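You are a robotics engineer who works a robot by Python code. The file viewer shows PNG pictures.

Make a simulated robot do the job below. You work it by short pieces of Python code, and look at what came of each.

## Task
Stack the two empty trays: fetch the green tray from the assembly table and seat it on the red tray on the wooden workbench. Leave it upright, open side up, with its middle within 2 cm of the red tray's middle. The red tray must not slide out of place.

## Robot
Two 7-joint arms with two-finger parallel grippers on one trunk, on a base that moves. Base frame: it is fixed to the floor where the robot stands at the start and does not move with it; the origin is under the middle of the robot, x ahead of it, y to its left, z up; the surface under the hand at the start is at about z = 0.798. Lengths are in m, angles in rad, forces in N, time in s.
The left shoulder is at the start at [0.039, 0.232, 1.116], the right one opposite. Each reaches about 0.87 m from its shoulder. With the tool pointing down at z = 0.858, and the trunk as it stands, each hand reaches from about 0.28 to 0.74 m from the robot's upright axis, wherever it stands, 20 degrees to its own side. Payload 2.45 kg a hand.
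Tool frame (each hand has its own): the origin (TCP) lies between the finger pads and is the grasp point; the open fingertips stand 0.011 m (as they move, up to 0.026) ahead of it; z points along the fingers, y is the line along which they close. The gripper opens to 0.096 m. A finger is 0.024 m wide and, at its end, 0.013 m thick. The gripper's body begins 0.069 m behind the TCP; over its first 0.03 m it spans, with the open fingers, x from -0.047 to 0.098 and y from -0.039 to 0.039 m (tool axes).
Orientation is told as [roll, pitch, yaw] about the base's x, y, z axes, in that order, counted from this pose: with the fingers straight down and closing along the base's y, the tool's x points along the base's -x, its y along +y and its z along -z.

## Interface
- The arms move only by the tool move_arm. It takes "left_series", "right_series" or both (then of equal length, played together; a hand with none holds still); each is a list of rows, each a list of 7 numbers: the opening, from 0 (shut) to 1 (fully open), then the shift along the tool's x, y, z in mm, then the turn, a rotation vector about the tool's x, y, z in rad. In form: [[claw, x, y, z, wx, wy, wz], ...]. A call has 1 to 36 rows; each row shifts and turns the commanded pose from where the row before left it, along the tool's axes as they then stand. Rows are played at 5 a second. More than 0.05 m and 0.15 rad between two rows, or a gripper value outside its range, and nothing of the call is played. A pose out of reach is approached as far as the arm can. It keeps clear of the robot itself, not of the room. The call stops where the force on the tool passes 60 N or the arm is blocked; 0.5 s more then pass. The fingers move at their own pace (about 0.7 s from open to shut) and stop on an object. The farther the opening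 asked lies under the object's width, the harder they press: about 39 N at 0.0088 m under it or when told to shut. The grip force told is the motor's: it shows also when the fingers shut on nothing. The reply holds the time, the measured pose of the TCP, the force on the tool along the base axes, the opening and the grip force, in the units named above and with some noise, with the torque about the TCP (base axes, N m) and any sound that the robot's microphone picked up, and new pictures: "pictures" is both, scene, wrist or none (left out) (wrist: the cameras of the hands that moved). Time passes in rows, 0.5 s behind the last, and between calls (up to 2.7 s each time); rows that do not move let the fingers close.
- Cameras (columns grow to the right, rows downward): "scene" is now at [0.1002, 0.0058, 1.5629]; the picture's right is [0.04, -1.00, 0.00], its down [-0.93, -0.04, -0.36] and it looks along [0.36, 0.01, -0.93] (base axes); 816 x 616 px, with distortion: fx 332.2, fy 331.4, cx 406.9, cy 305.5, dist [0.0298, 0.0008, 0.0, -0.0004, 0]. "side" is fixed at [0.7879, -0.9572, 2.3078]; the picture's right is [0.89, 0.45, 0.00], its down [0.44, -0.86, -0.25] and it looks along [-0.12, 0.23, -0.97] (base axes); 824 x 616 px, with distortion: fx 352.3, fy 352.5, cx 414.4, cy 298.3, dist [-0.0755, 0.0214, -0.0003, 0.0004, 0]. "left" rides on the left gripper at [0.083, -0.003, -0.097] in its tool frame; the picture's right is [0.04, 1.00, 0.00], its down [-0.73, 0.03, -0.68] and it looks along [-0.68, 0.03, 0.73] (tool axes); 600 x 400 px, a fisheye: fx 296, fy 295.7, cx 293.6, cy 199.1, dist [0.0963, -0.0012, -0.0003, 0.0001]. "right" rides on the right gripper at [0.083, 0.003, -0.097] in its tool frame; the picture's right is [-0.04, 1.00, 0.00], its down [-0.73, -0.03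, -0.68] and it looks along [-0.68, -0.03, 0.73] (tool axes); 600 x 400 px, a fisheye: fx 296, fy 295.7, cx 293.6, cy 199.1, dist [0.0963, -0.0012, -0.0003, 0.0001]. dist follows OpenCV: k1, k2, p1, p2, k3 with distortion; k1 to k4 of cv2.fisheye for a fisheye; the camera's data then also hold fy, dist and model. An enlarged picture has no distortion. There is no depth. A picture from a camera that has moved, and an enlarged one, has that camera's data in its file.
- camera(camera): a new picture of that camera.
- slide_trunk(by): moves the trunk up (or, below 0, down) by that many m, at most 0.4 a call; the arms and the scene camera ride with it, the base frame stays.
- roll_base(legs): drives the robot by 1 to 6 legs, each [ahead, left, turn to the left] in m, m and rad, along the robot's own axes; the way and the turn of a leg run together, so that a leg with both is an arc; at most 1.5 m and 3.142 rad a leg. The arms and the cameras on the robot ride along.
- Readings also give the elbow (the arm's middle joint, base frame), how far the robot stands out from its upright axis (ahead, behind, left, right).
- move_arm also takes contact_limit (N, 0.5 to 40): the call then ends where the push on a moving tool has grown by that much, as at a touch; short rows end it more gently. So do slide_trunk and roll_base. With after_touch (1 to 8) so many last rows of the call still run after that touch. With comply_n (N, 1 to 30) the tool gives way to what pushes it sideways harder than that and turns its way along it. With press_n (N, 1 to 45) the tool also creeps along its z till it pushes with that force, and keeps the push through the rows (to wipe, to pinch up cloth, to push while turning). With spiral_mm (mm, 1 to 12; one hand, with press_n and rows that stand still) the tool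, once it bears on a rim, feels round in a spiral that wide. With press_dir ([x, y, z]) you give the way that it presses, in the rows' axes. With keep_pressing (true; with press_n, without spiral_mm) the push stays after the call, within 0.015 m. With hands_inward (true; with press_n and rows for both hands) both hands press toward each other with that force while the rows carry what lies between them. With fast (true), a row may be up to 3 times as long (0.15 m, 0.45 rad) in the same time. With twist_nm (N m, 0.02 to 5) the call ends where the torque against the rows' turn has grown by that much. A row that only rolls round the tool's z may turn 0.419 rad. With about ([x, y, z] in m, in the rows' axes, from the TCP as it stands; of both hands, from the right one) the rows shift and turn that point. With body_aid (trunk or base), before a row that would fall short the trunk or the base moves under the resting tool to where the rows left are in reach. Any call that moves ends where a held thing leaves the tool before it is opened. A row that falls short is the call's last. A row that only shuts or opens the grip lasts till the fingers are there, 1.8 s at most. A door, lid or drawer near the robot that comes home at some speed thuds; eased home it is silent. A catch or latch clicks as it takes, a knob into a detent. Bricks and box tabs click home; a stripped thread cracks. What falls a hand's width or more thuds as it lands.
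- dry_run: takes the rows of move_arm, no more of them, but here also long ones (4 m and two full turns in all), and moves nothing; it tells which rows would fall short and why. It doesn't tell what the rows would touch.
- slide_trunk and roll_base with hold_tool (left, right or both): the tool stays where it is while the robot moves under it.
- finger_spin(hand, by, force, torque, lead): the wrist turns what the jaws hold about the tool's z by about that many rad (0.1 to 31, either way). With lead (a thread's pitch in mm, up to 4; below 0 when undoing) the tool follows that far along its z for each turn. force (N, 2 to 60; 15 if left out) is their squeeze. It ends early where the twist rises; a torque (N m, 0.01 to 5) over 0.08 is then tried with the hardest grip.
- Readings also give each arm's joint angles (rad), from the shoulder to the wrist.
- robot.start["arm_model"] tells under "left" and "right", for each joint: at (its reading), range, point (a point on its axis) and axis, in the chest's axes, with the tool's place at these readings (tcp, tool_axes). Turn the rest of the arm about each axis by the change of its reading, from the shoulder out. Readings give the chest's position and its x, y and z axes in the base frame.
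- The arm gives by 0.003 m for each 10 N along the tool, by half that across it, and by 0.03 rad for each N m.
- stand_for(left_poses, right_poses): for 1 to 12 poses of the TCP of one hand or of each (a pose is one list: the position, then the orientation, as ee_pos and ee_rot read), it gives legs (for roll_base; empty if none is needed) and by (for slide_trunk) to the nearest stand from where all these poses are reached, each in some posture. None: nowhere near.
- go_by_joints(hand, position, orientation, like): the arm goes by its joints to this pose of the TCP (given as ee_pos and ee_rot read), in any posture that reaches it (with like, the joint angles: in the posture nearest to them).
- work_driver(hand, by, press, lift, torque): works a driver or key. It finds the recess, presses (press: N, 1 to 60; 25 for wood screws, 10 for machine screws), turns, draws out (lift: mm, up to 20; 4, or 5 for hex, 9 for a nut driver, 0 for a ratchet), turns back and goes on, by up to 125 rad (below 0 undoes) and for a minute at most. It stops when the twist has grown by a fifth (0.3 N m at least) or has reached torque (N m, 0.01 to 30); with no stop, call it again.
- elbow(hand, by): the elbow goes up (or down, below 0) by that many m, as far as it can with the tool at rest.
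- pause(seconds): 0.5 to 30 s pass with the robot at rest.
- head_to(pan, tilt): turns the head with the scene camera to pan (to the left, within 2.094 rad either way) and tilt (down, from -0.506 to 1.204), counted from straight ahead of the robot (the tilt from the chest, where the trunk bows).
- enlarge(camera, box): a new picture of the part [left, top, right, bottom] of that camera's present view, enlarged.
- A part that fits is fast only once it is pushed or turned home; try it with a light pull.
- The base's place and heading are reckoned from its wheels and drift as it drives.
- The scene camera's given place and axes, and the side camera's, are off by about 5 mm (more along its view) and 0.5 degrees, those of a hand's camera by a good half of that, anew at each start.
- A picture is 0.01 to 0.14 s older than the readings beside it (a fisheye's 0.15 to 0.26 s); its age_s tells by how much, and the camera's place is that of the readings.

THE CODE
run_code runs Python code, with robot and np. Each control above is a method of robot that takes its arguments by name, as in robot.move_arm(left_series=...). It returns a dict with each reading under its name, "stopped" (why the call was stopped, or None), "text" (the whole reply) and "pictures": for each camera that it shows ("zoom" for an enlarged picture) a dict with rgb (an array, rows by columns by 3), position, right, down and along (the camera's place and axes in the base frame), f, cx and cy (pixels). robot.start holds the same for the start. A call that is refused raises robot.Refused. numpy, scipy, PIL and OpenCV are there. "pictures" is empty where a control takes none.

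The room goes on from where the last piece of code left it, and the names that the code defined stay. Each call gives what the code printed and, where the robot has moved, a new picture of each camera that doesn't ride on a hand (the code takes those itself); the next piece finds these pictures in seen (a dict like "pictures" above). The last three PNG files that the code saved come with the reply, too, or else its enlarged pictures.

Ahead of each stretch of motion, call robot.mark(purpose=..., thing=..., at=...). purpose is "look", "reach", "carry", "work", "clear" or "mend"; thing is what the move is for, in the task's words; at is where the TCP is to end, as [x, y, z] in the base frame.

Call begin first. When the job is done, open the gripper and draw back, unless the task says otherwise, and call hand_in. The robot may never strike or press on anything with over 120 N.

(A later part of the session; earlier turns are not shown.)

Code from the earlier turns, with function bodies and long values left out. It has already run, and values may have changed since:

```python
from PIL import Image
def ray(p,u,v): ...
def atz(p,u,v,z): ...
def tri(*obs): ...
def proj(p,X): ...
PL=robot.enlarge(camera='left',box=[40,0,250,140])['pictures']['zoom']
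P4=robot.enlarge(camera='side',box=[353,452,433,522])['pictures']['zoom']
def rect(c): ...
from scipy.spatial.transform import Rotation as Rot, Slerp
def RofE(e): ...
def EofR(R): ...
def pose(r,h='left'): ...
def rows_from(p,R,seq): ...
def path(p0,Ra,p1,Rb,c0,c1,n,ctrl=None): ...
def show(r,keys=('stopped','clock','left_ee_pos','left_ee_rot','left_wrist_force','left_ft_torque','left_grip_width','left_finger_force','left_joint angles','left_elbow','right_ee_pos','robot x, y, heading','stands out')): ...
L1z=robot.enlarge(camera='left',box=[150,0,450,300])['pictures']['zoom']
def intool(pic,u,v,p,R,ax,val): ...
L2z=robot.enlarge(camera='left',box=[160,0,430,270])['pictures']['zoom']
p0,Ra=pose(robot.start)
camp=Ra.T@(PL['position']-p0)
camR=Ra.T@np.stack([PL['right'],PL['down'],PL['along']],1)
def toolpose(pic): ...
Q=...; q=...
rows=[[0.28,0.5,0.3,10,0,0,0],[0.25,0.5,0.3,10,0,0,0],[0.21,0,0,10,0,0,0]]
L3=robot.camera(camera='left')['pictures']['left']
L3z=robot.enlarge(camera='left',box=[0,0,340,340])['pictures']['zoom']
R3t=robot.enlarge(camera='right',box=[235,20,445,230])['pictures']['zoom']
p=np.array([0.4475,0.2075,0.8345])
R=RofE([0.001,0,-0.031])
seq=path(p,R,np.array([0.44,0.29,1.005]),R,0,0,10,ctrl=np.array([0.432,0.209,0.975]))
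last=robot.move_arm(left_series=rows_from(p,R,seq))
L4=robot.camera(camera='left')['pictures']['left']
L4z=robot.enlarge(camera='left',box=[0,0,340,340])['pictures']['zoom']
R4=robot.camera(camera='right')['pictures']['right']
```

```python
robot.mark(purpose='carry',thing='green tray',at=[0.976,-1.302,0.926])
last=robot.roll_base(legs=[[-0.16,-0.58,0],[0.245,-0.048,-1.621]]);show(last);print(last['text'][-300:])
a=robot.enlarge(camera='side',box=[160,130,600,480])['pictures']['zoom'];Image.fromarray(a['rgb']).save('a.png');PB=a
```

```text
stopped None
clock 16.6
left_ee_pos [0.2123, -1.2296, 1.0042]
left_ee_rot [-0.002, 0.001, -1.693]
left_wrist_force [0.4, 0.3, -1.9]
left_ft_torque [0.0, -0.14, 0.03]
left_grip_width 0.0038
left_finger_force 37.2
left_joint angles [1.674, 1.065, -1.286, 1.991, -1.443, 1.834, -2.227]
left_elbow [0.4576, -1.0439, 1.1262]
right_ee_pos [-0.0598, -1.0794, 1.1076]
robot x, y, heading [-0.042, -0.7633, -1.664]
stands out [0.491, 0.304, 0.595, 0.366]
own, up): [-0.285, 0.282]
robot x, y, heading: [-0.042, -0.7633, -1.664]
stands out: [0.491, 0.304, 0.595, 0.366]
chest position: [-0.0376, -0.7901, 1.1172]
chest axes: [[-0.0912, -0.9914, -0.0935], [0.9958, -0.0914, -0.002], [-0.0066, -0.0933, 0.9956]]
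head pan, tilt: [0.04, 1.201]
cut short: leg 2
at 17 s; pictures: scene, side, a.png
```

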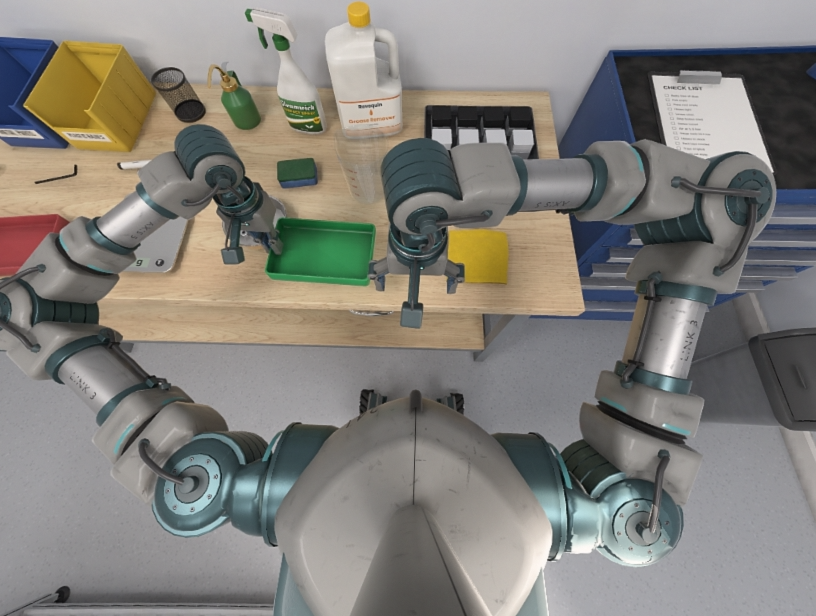

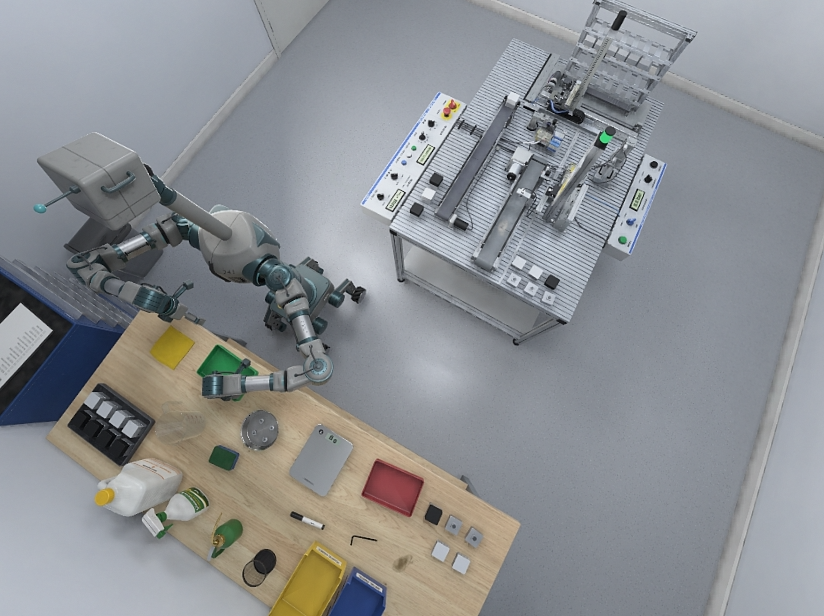

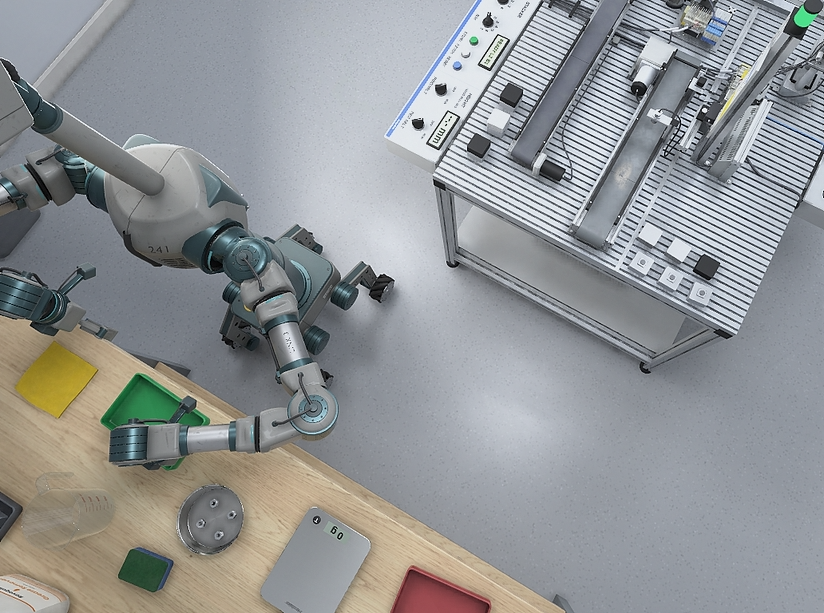

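```python
print(last['text'])
SC=seen['scene'];S=seen['side']
e=[atz(SC,*a,0.858) for a in [(585,309),(130,301)]];print('bench edge (odom)',e,np.degrees(np.arctan2(*(e[1]-e[0])[[1,0]])))
e=[atz(S,*a,0.858) for a in [(151,296),(520,523)]];print('bench edge (side)',e,np.degrees(np.arctan2(*(e[1]-e[0])[[1,0]])))
print('red far-right corner odom',atz(SC,60,214,0.89),'side',atz(P4,143,382,0.89))
print('table foot odom',atz(SC,63,594,0.0),'side',atz(PB,453,264,0.0))
print('rear wheel side',atz(PB,381,289,0.05),'front wheel',atz(PB,329,378,0.05))
a=robot.enlarge(camera='scene',box=[250,250,560,420])['pictures']['zoom'];Image.fromarray(a['rgb']).save('a.png');Q1=a
L5=robot.camera(camera='left')['pictures']['left']
Image.fromarray(L5['rgb']).resize((1200,800),Image.LANCZOS).save('b.png')
```

```text
clock: 16.6
left_ee_pos: [0.2123, -1.2296, 1.0042]
left_ee_rot: [-0.002, 0.001, -1.693]
left_wrist_force: [0.4, 0.3, -1.9]
left_ft_torque: [0.0, -0.14, 0.03]
left_grip_width: 0.0038
left_finger_force: 37.2
left_joint angles: [1.674, 1.065, -1.286, 1.991, -1.443, 1.834, -2.227]
left_elbow: [0.4576, -1.0439, 1.1262]
right_ee_pos: [-0.0598, -1.0794, 1.1076]
right_ee_rot: [-0.002, 0.002, -1.662]
right_wrist_force: [-0.1, 0.2, 0.2]
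right_ft_torque: [-0.02, -0.02, 0.0]
right_grip_width: 0.0957
right_finger_force: 0.1
right_joint angles: [2.063, 0.3, -1.332, 1.988, -1.072, 1.723, -1.367]
right_elbow: [-0.375, -1.0849, 1.2525]
trunk travel left (down, up): [-0.285, 0.282]
robot x, y, heading: [-0.042, -0.7633, -1.664]
stands out: [0.491, 0.304, 0.595, 0.366]
chest position: [-0.0376, -0.7901, 1.1172]
chest axes: [[-0.0912, -0.9914, -0.0935], [0.9958, -0.0914, -0.002], [-0.0066, -0.0933, 0.9956]]
head pan, tilt: [0.04, 1.201]
cut short: leg 2
bench edge (odom) [array([-0.4565, -1.1086,  0.858 ]), array([ 0.5605, -1.1795,  0.858 ])] -3.988631036752826
bench edge (side) [array([-0.4315, -1.1355,  0.858 ]), array([ 1.3626, -1.2149,  0.858 ])] -2.534085034487325
red far-right corner odom [ 0.7401 -1.3951  0.89  ] side [ 0.7839 -1.3889  0.89  ]
table foot odom [ 1.2285 -0.4063  0.    ] side [ 0.3744 -0.3406  0.    ]
rear wheel side [ 0.1754 -0.5765  0.05  ] front wheel [ 0.1704 -0.9756  0.05  ]
at 17 s; pictures: a.png, b.png
```

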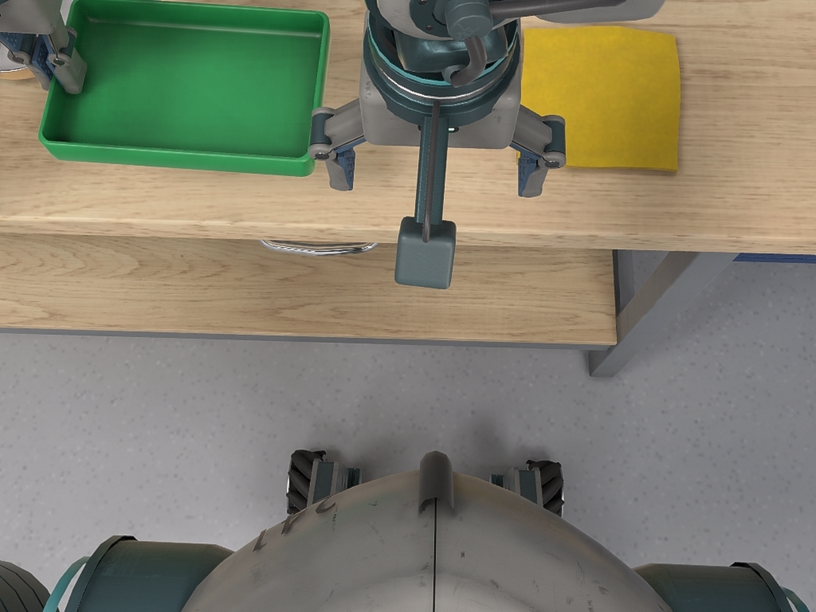

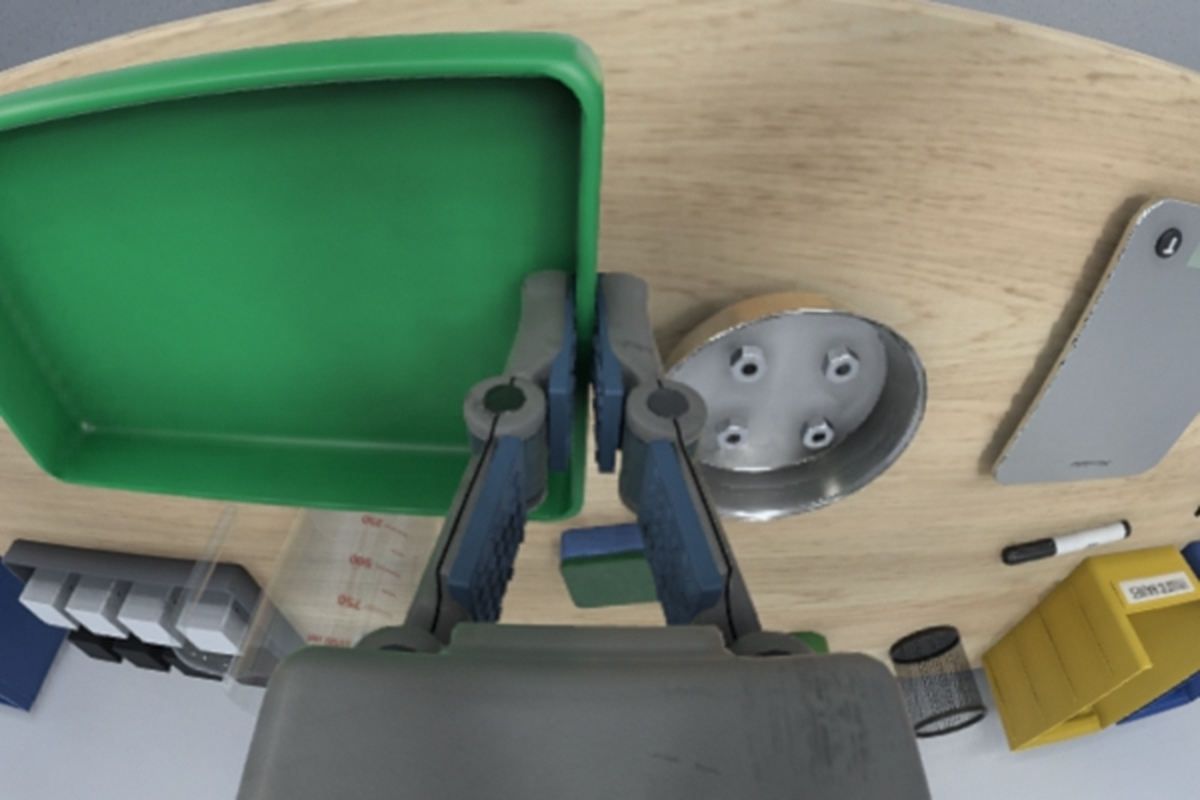

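```python
robot.mark(purpose='carry',thing='green tray',at=[0.941,-1.313,0.926])
last=robot.roll_base(legs=[[-0.005,0.68,0]]);show(last);print(last['text'][-200:])
L6=robot.camera(camera='left')['pictures']['left']
Image.fromarray(L6['rgb']).resize((1200,800),Image.LANCZOS).save('a.png')
R6=robot.camera(camera='right')['pictures']['right'];Image.fromarray(R6['rgb']).resize((1200,800),Image.LANCZOS).save('b.png')
C6=robot.enlarge(camera='scene',box=[230,180,410,310])['pictures']['zoom'];Image.fromarray(C6['rgb']).save('c.png')
```

```text
stopped None
clock 20.6
left_ee_pos [0.8777, -1.2897, 1.0048]
left_ee_rot [0.002, 0.0, -1.705]
left_wrist_force [-0.1, 0.3, -1.1]
left_ft_torque [-0.05, -0.17, 0.02]
left_grip_width 0.0038
left_finger_force 36.2
left_joint angles [1.676, 1.058, -1.288, 1.993, -1.443, 1.838, -2.22]
left_elbow [1.1252, -1.1081, 1.1285]
right_ee_pos [0.6063, -1.1375, 1.1067]
robot x, y, heading [0.6307, -0.8255, -1.673]
stands out [0.49, 0.303, 0.593, 0.369]
t: [0.49, 0.303, 0.593, 0.369]
chest position: [0.6358, -0.8476, 1.1163]
chest axes: [[-0.1016, -0.9904, -0.0934], [0.9948, -0.1019, -0.0017], [-0.0079, -0.0931, 0.9956]]
head pan, tilt: [0.04, 1.201]
at 21 s; pictures: scene, side, a.png, b.png, c.png
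```

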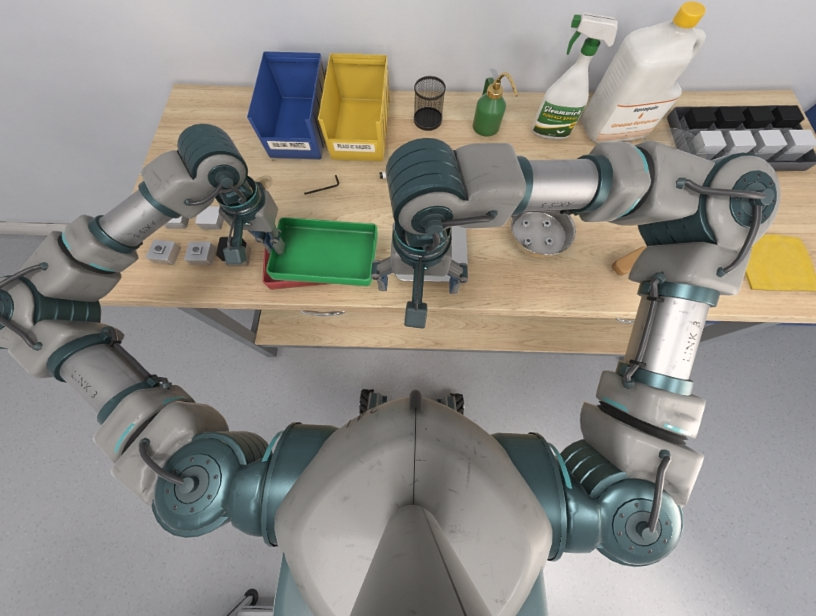

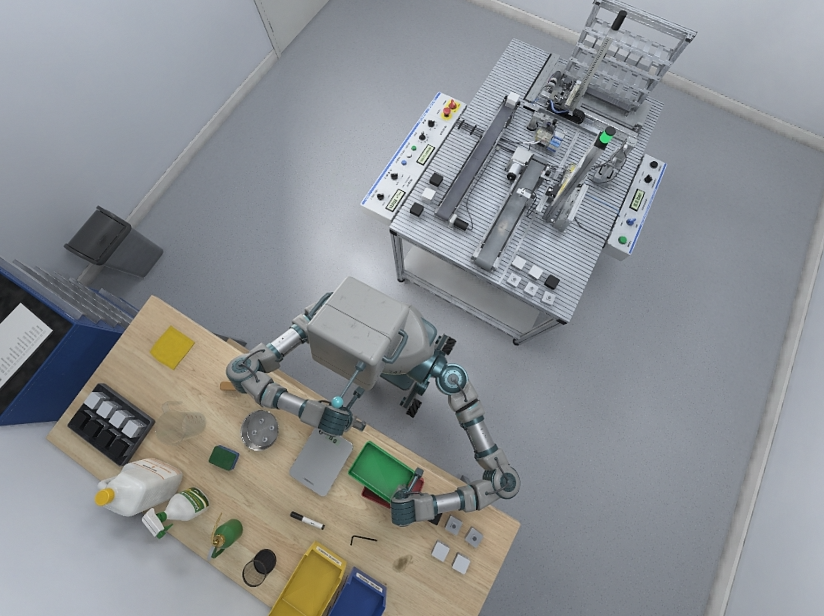

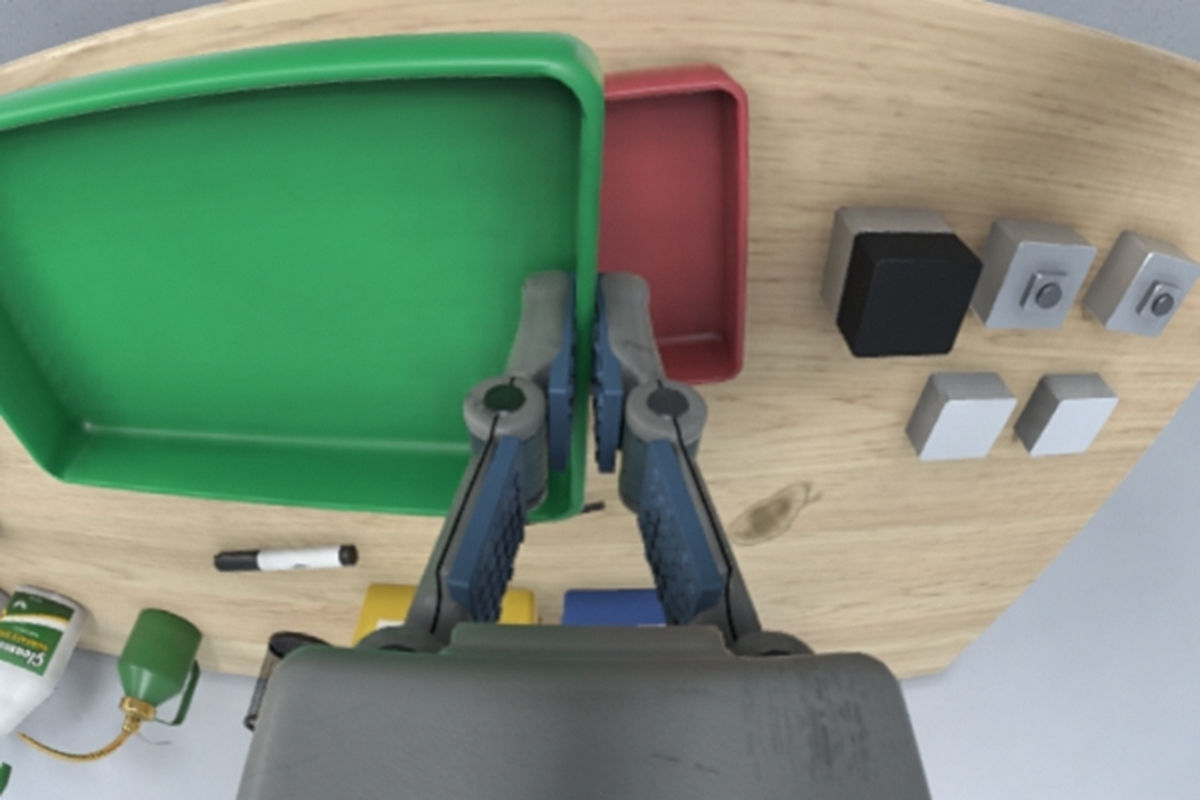

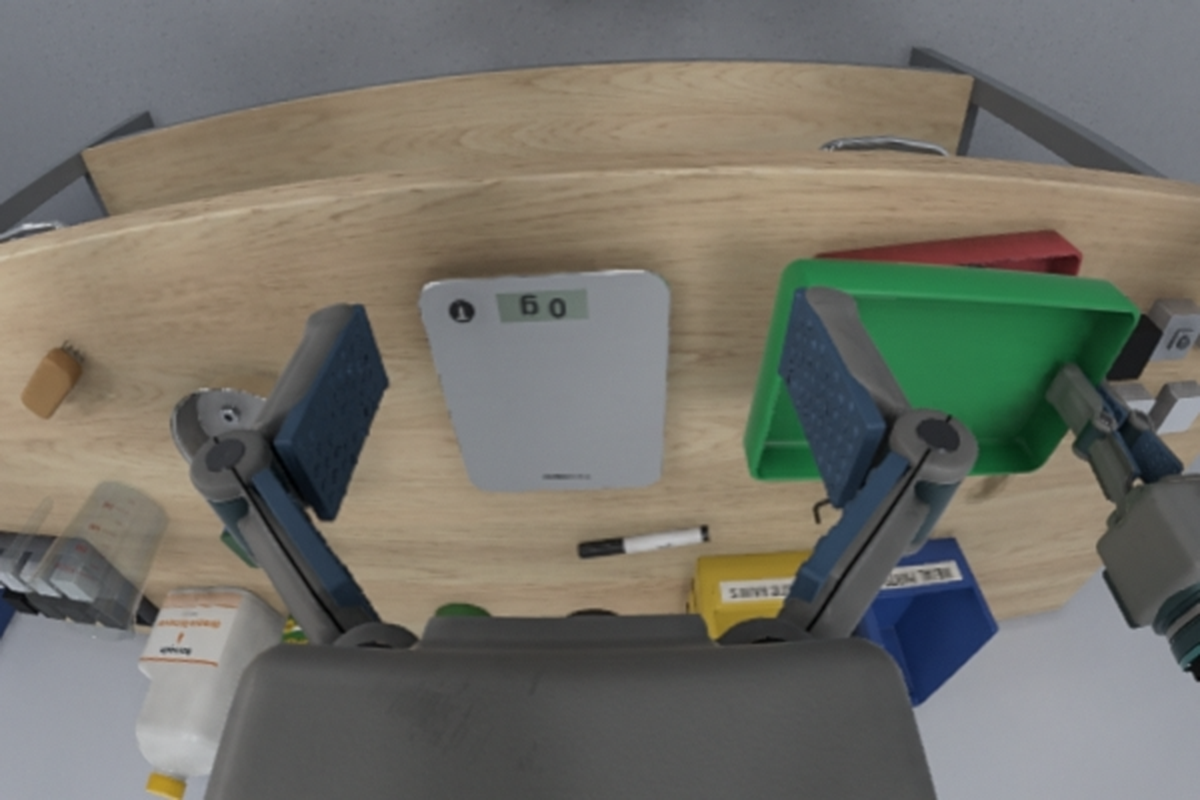

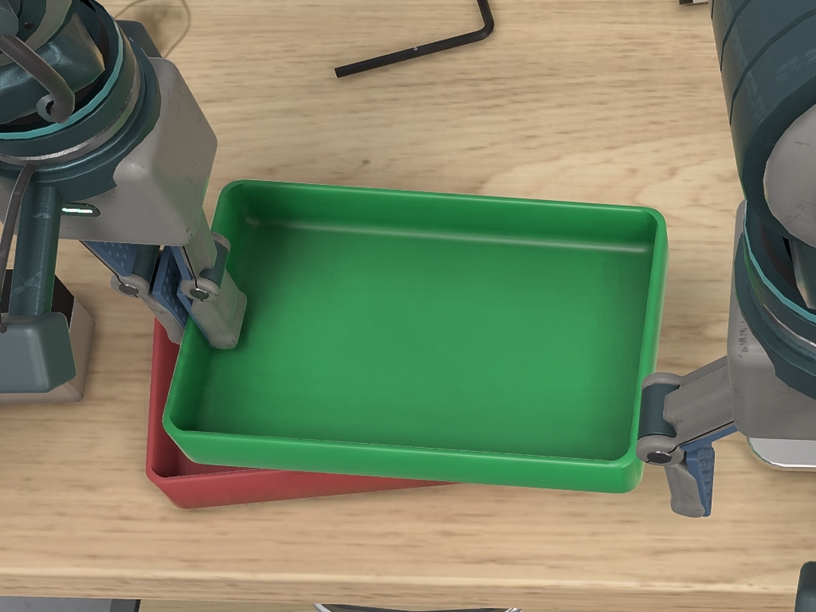

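```python
def save(pic,name,k=1):
    im=Image.fromarray(pic['rgb']);im.resize((int(im.width*k),int(im.height*k)),Image.LANCZOS).save(name)
L6z=robot.enlarge(camera='left',box=[250,20,430,200])['pictures']['zoom'];save(L6z,'a.png',2)
R6z=robot.enlarge(camera='right',box=[440,90,570,220])['pictures']['zoom'];save(R6z,'b.png',2)
S6z=robot.enlarge(camera='side',box=[340,435,445,520])['pictures']['zoom'];save(S6z,'c.png')
q,Q=toolpose(L6z);print(q,EofR(Q))
```

```text
[ 0.8777 -1.2909  1.0048] [ 0.0007 -0.002  -1.7053]
at 21 s; pictures: a.png, b.png, c.png
```

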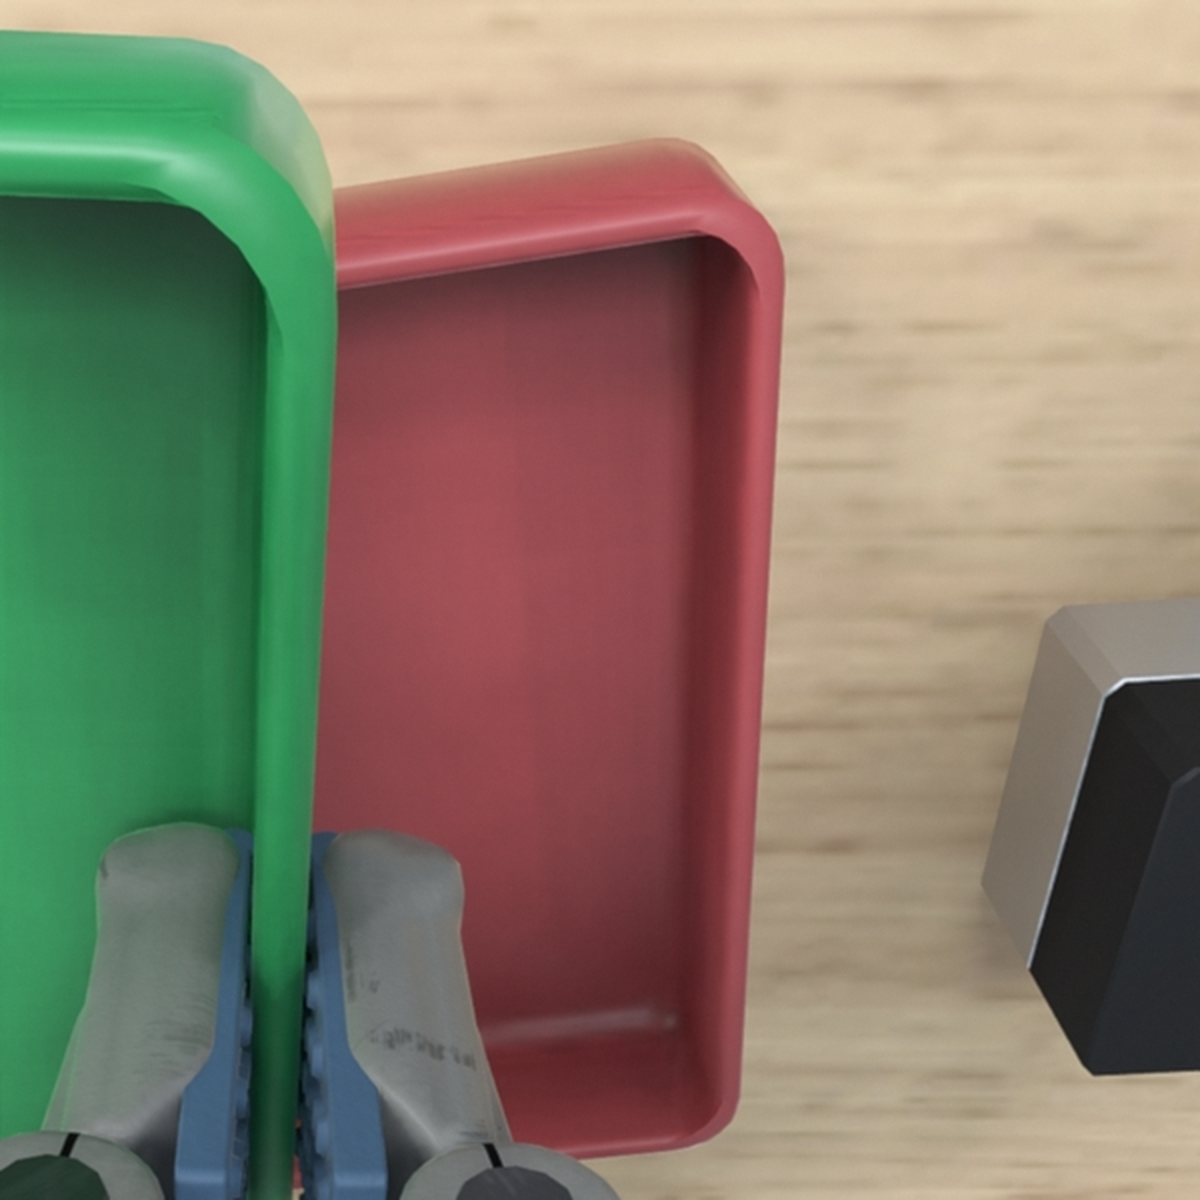

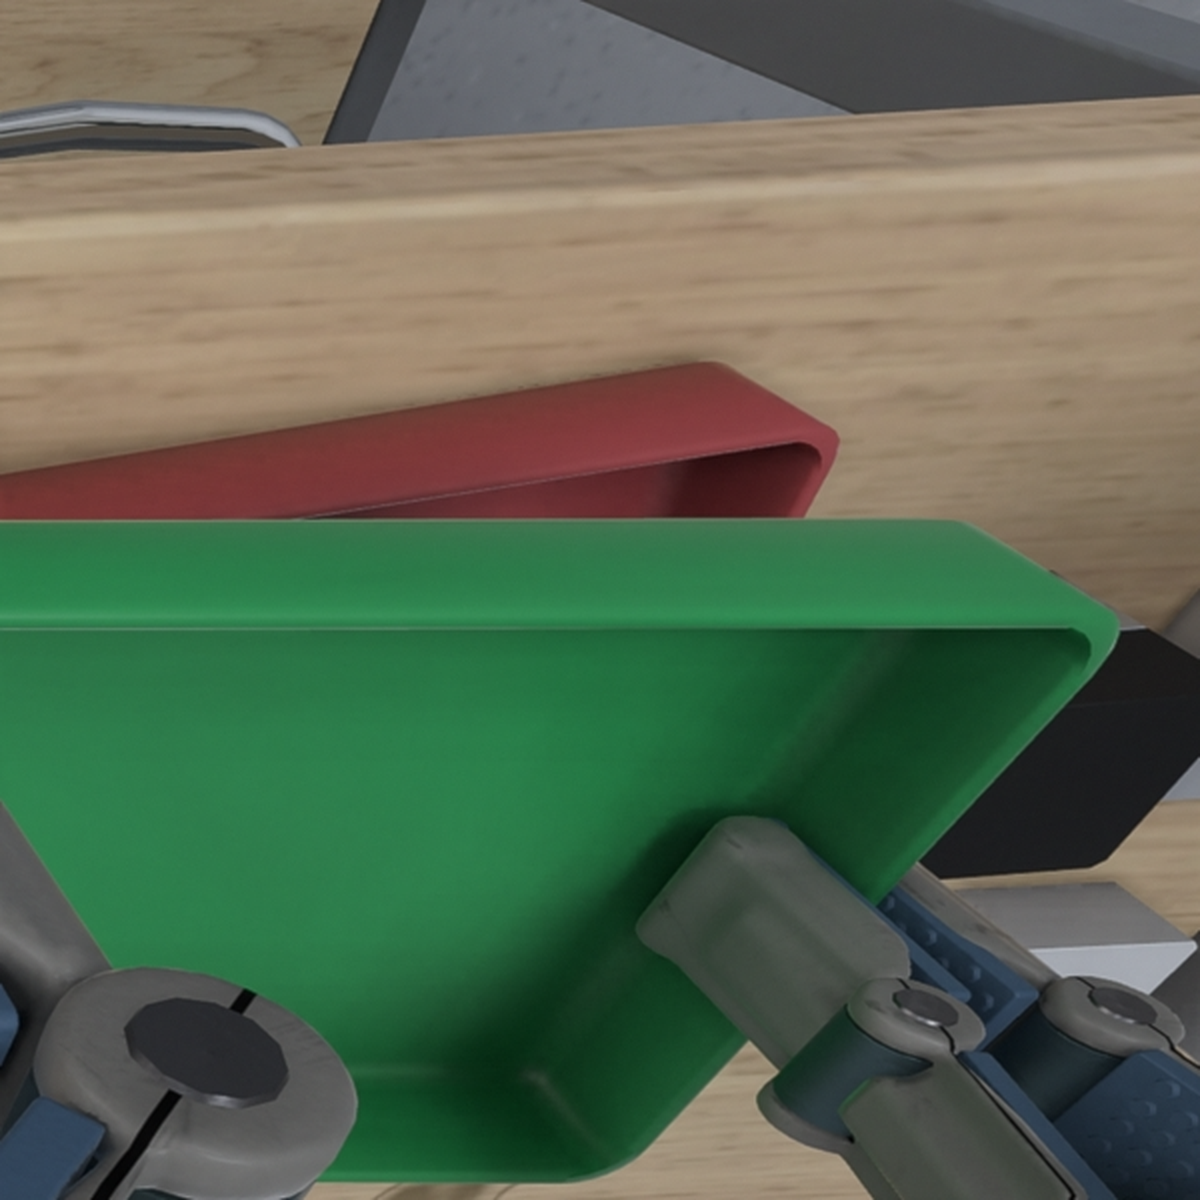

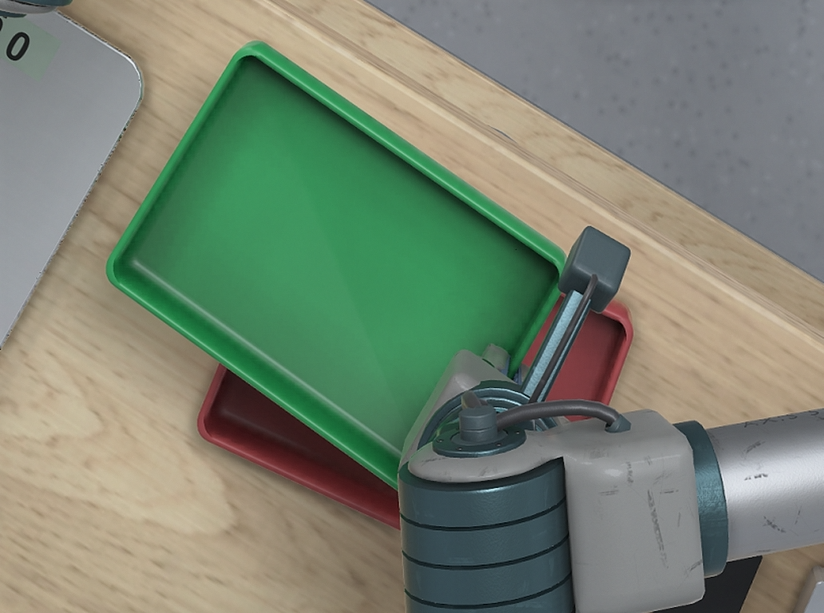

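```python
def ang(a,b): d=b-a;return round(float(np.degrees(np.arctan2(d[1],d[0]))),2)
print('red inner corner',tri((L6z,738/2,252/2),(R6z,818/2,449/2)), 'green inner corner',tri((L6z,238/2,245/2),(R6z,1089/2,638/2)))
for z in (0.885,0.89,0.895):
    e1=[atz(L6z,a/2,b/2,z-0.001) for a,b in [(784,290),(738,1100)]]
    e2=[atz(L6z,a/2,b/2,z) for a,b in [(340,290),(690,236)]]
    e3=[atz(L6z,a/2,b/2,z) for a,b in [(580,1159),(685,1147)]]
    print(z,'end outer',e1,ang(*e1),'near inner',e2,ang(*e2),'far outer',e3,ang(*e3))
    e=[atz(R6z,a/2,b/2,z) for a,b in [(300,519),(795,442)]];print('   R near inner',e,ang(*e))
for zz in (0.006,0.008,0.010):
    print(zz,'green: end outer',[intool(L6z,a/2,b/2,q,Q,2,zz+.001) for a,b in [(337,330),(313,830)]],'near inner',[intool(L6z,a/2,b/2,q,Q,2,zz) for a,b in [(0,196),(160,202)]])
    q4,Q4=toolpose(L4z)
    print('   near inner',[intool(L4z,a,b,q4,Q4,2,zz) for a,b in [(0,141),(505,160)]],'far outer',[intool(L4z,a,b,q4,Q4,2,zz) for a,b in [(160,427),(515,438)]],'end',[intool(L4z,a,b,q4,Q4,2,zz) for a,b in [(0,313),(130,416)]])
print('side red check',atz(S6z,192,435,0.89),atz(P4,143,382,0.89))
e=[atz(S6z,*a,0.996) for a in [(103,279),(395,489),(243,42)]];print('side green',e,ang(e[0],e[1]),np.linalg.norm(e[2]-e[0]))
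print('cube',[atz(L6,a/2,b/2,0.908) for a,b in [(880,260),(982,262),(950,353),(856,357)]])
```

```text
red inner corner (array([ 0.9322, -1.2609,  0.8931]), [np.float64(0.002067206187313791), np.float64(0.0020672061873134398)]) green inner corner (array([ 0.8819, -1.2304,  0.9979]), [np.float64(0.0016920759348389807), np.float64(0.0016920759348386164)])
0.885 end outer [array([ 0.9391, -1.2698,  0.884 ]), array([ 0.9445, -1.3937,  0.884 ])] -87.51 near inner [array([ 0.8873, -1.2646,  0.885 ]), array([ 0.9275, -1.2628,  0.885 ])] 2.63 far outer [array([ 0.9185, -1.4036,  0.885 ]), array([ 0.9361, -1.4025,  0.885 ])] 3.41
   R near inner [array([ 0.8408, -1.2656,  0.885 ]), array([ 0.9355, -1.2617,  0.885 ])] 2.36
0.89 end outer [array([ 0.9379, -1.2683,  0.889 ]), array([ 0.9431, -1.3895,  0.889 ])] -87.51 near inner [array([ 0.8873, -1.2633,  0.89  ]), array([ 0.9266, -1.2615,  0.89  ])] 2.63 far outer [array([ 0.9177, -1.399 ,  0.89  ]), array([ 0.935, -1.398,  0.89 ])] 3.41
   R near inner [array([ 0.8373, -1.2624,  0.89  ]), array([ 0.9305, -1.2585,  0.89  ])] 2.36
0.895 end outer [array([ 0.9366, -1.2669,  0.894 ]), array([ 0.9418, -1.3852,  0.894 ])] -87.51 near inner [array([ 0.8872, -1.262 ,  0.895 ]), array([ 0.9256, -1.2602,  0.895 ])] 2.63 far outer [array([ 0.917 , -1.3945,  0.895 ]), array([ 0.9338, -1.3935,  0.895 ])] 3.41
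   R near inner [array([ 0.8338, -1.2591,  0.895 ]), array([ 0.9256, -1.2553,  0.895 ])] 2.36
0.006 green: end outer [array([0.0547, 0.0012, 0.007 ]), array([0.0224, 0.0016, 0.007 ])] near inner [array([ 0.0609, -0.0173,  0.006 ]), array([ 0.0609, -0.0087,  0.006 ])]
   near inner [array([ 0.0601, -0.1385,  0.006 ]), array([ 0.061 , -0.0105,  0.006 ])] far outer [array([-0.0603, -0.1806,  0.006 ]), array([-0.0625, -0.0083,  0.006 ])] end [array([ 0.0057, -0.1913,  0.006 ]), array([-0.0522, -0.1888,  0.006 ])]
0.008 green: end outer [array([0.0541, 0.0013, 0.009 ]), array([0.0213, 0.0016, 0.009 ])] near inner [array([ 0.0604, -0.0175,  0.008 ]), array([ 0.0605, -0.0088,  0.008 ])]
   near inner [array([ 0.0597, -0.1411,  0.008 ]), array([ 0.0606, -0.0107,  0.008 ])] far outer [array([-0.0631, -0.184 ,  0.008 ]), array([-0.0653, -0.0084,  0.008 ])] end [array([ 0.0042, -0.1949,  0.008 ]), array([-0.0548, -0.1924,  0.008 ])]
0.01 green: end outer [array([0.0536, 0.0014, 0.011 ]), array([0.0201, 0.0017, 0.011 ])] near inner [array([ 0.06  , -0.0178,  0.01  ]), array([ 0.06  , -0.0089,  0.01  ])]
   near inner [array([ 0.0592, -0.1437,  0.01  ]), array([ 0.0602, -0.0108,  0.01  ])] far outer [array([-0.0659, -0.1875,  0.01  ]), array([-0.0681, -0.0085,  0.01  ])] end [array([ 0.0026, -0.1986,  0.01  ]), array([-0.0575, -0.196 ,  0.01  ])]
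side red check [ 0.7832 -1.3892  0.89  ] [ 0.7839 -1.3889  0.89  ]
side green [array([ 0.7096, -1.3157,  0.996 ]), array([ 0.884 , -1.3326,  0.996 ]), array([ 0.7186, -1.1869,  0.996 ])] -5.53 0.1290965998160568
cube [array([ 0.9896, -1.3235,  0.908 ]), array([ 1.0367, -1.3255,  0.908 ]), array([ 1.0363, -1.3735,  0.908 ]), array([ 0.9892, -1.3724,  0.908 ])]
at 21 s; pictures: none, as the robot has not moved
```

```python
q3,Q3=toolpose(L3z)
X=intool(L3z,177,389,q3,Q3,2,0.033);X4=intool(L4z,183,387,q4,Q4,1,X[1]+0.0003);print(X,X4,(X4[2]-X[2])/-X[1],EofR(Q3))
yaw=-1.7053+np.radians(9.9)
Rp=RofE([0,0,yaw])@Rot.from_rotvec([0.014,0,0]).as_matrix()
print('far end dz',(Rp@np.array([0,-0.2,0]))[2])
# the green's lower outer end edge (tool frame) is to land on the red's outer end edge
gl=np.array([-0.0005,0.0022,0.038]);redend=np.array([0.9402,-1.3273,0.89])
T=redend-Rp@gl;print(T)
robot.mark(purpose='carry',thing='green tray',at=T.tolist())
p=np.array([0.8777,-1.2904,1.0048]);R=RofE([0.001,-0.001,-1.7052])
H=T+[0,0,0.012]
seq=path(p,R,H,Rp,0,0,9,ctrl=np.array([H[0]-0.005,H[1]+0.003,0.995]))
seq.append(seq[-1])
rows=rows_from(p,R,seq)
d=robot.dry_run(left_series=rows)['text'];print(d)
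if 'every row' in d:
    last=robot.move_arm(left_series=rows);show(last)
```

```text
[-0.0627 -0.1942  0.033 ] [-0.0641 -0.1939  0.0358] 0.014401274401226793 [ 0.0009 -0.0024 -0.0322]
far end dz 0.0027999085342297024
[ 0.9385 -1.3269  0.928 ]
every row is in reach
stopped None
clock 22.9
left_ee_pos [0.9417, -1.3258, 0.9395]
left_ee_rot [-0.017, -0.002, -1.533]
left_wrist_force [0.0, 0.1, -0.7]
left_ft_torque [-0.02, -0.12, -0.01]
left_grip_width 0.0038
left_finger_force 36.3
left_joint angles [1.539, 1.161, -1.323, 1.869, -1.571, 1.702, -2.299]
left_elbow [1.1458, -1.0774, 1.1051]
right_ee_pos [0.61, -1.1389, 1.1075]
robot x, y, heading [0.631, -0.8255, -1.675]
stands out [0.519, 0.303, 0.611, 0.366]
at 23 s; pictures: scene, side
```

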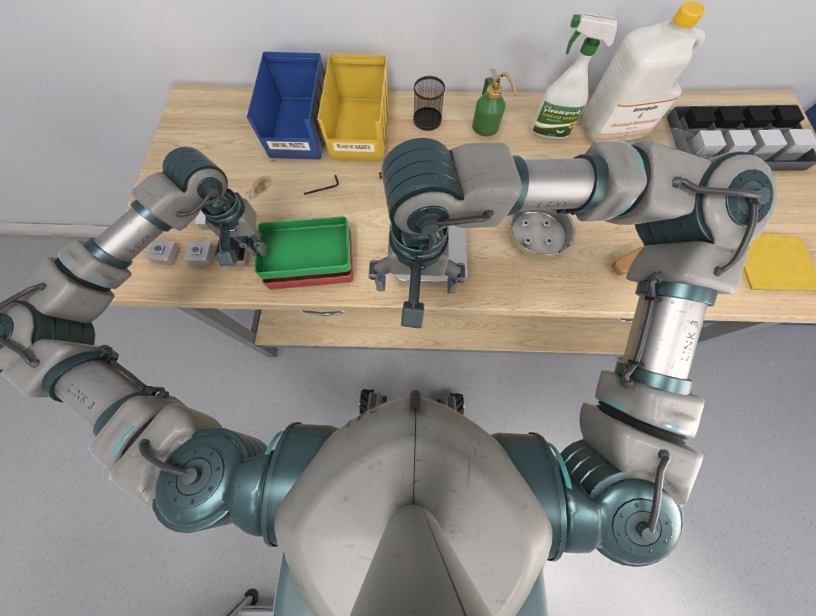

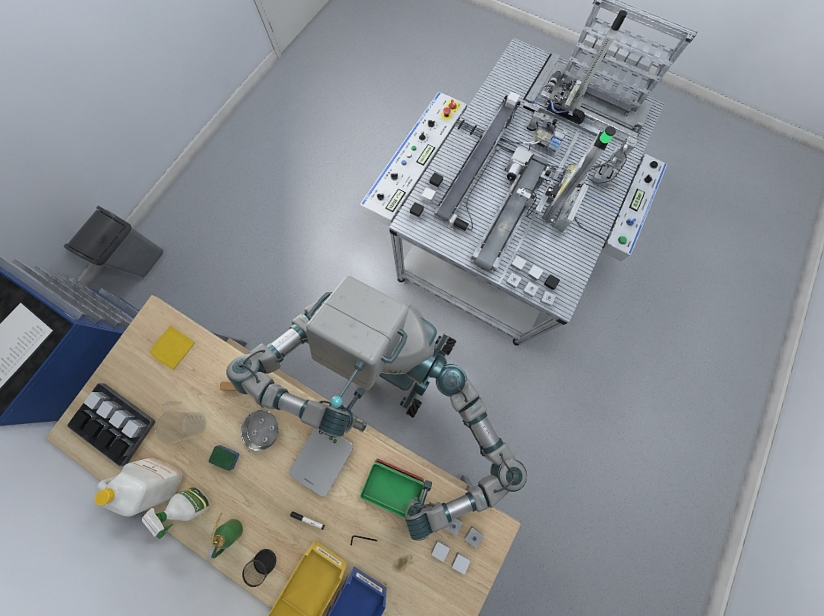

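```python
L7z=robot.enlarge(camera='left',box=[160,0,440,280])['pictures']['zoom'];save(L7z,'a.png',2)
C7=robot.enlarge(camera='scene',box=[240,205,370,303])['pictures']['zoom'];save(C7,'b.png',1.5)
S7z=robot.enlarge(camera='side',box=[353,452,433,522])['pictures']['zoom'];save(S7z,'c.png',1.5)
q,Q=toolpose(L7z);print(q,EofR(Q),H,EofR(Rp))
```

```text
[ 0.9408 -1.3262  0.9402] [-0.0188 -0.0027 -1.5342] [ 0.9385 -1.3269  0.94  ] [-0.014   0.     -1.5325]
at 23 s; pictures: a.png, b.png, c.png
```

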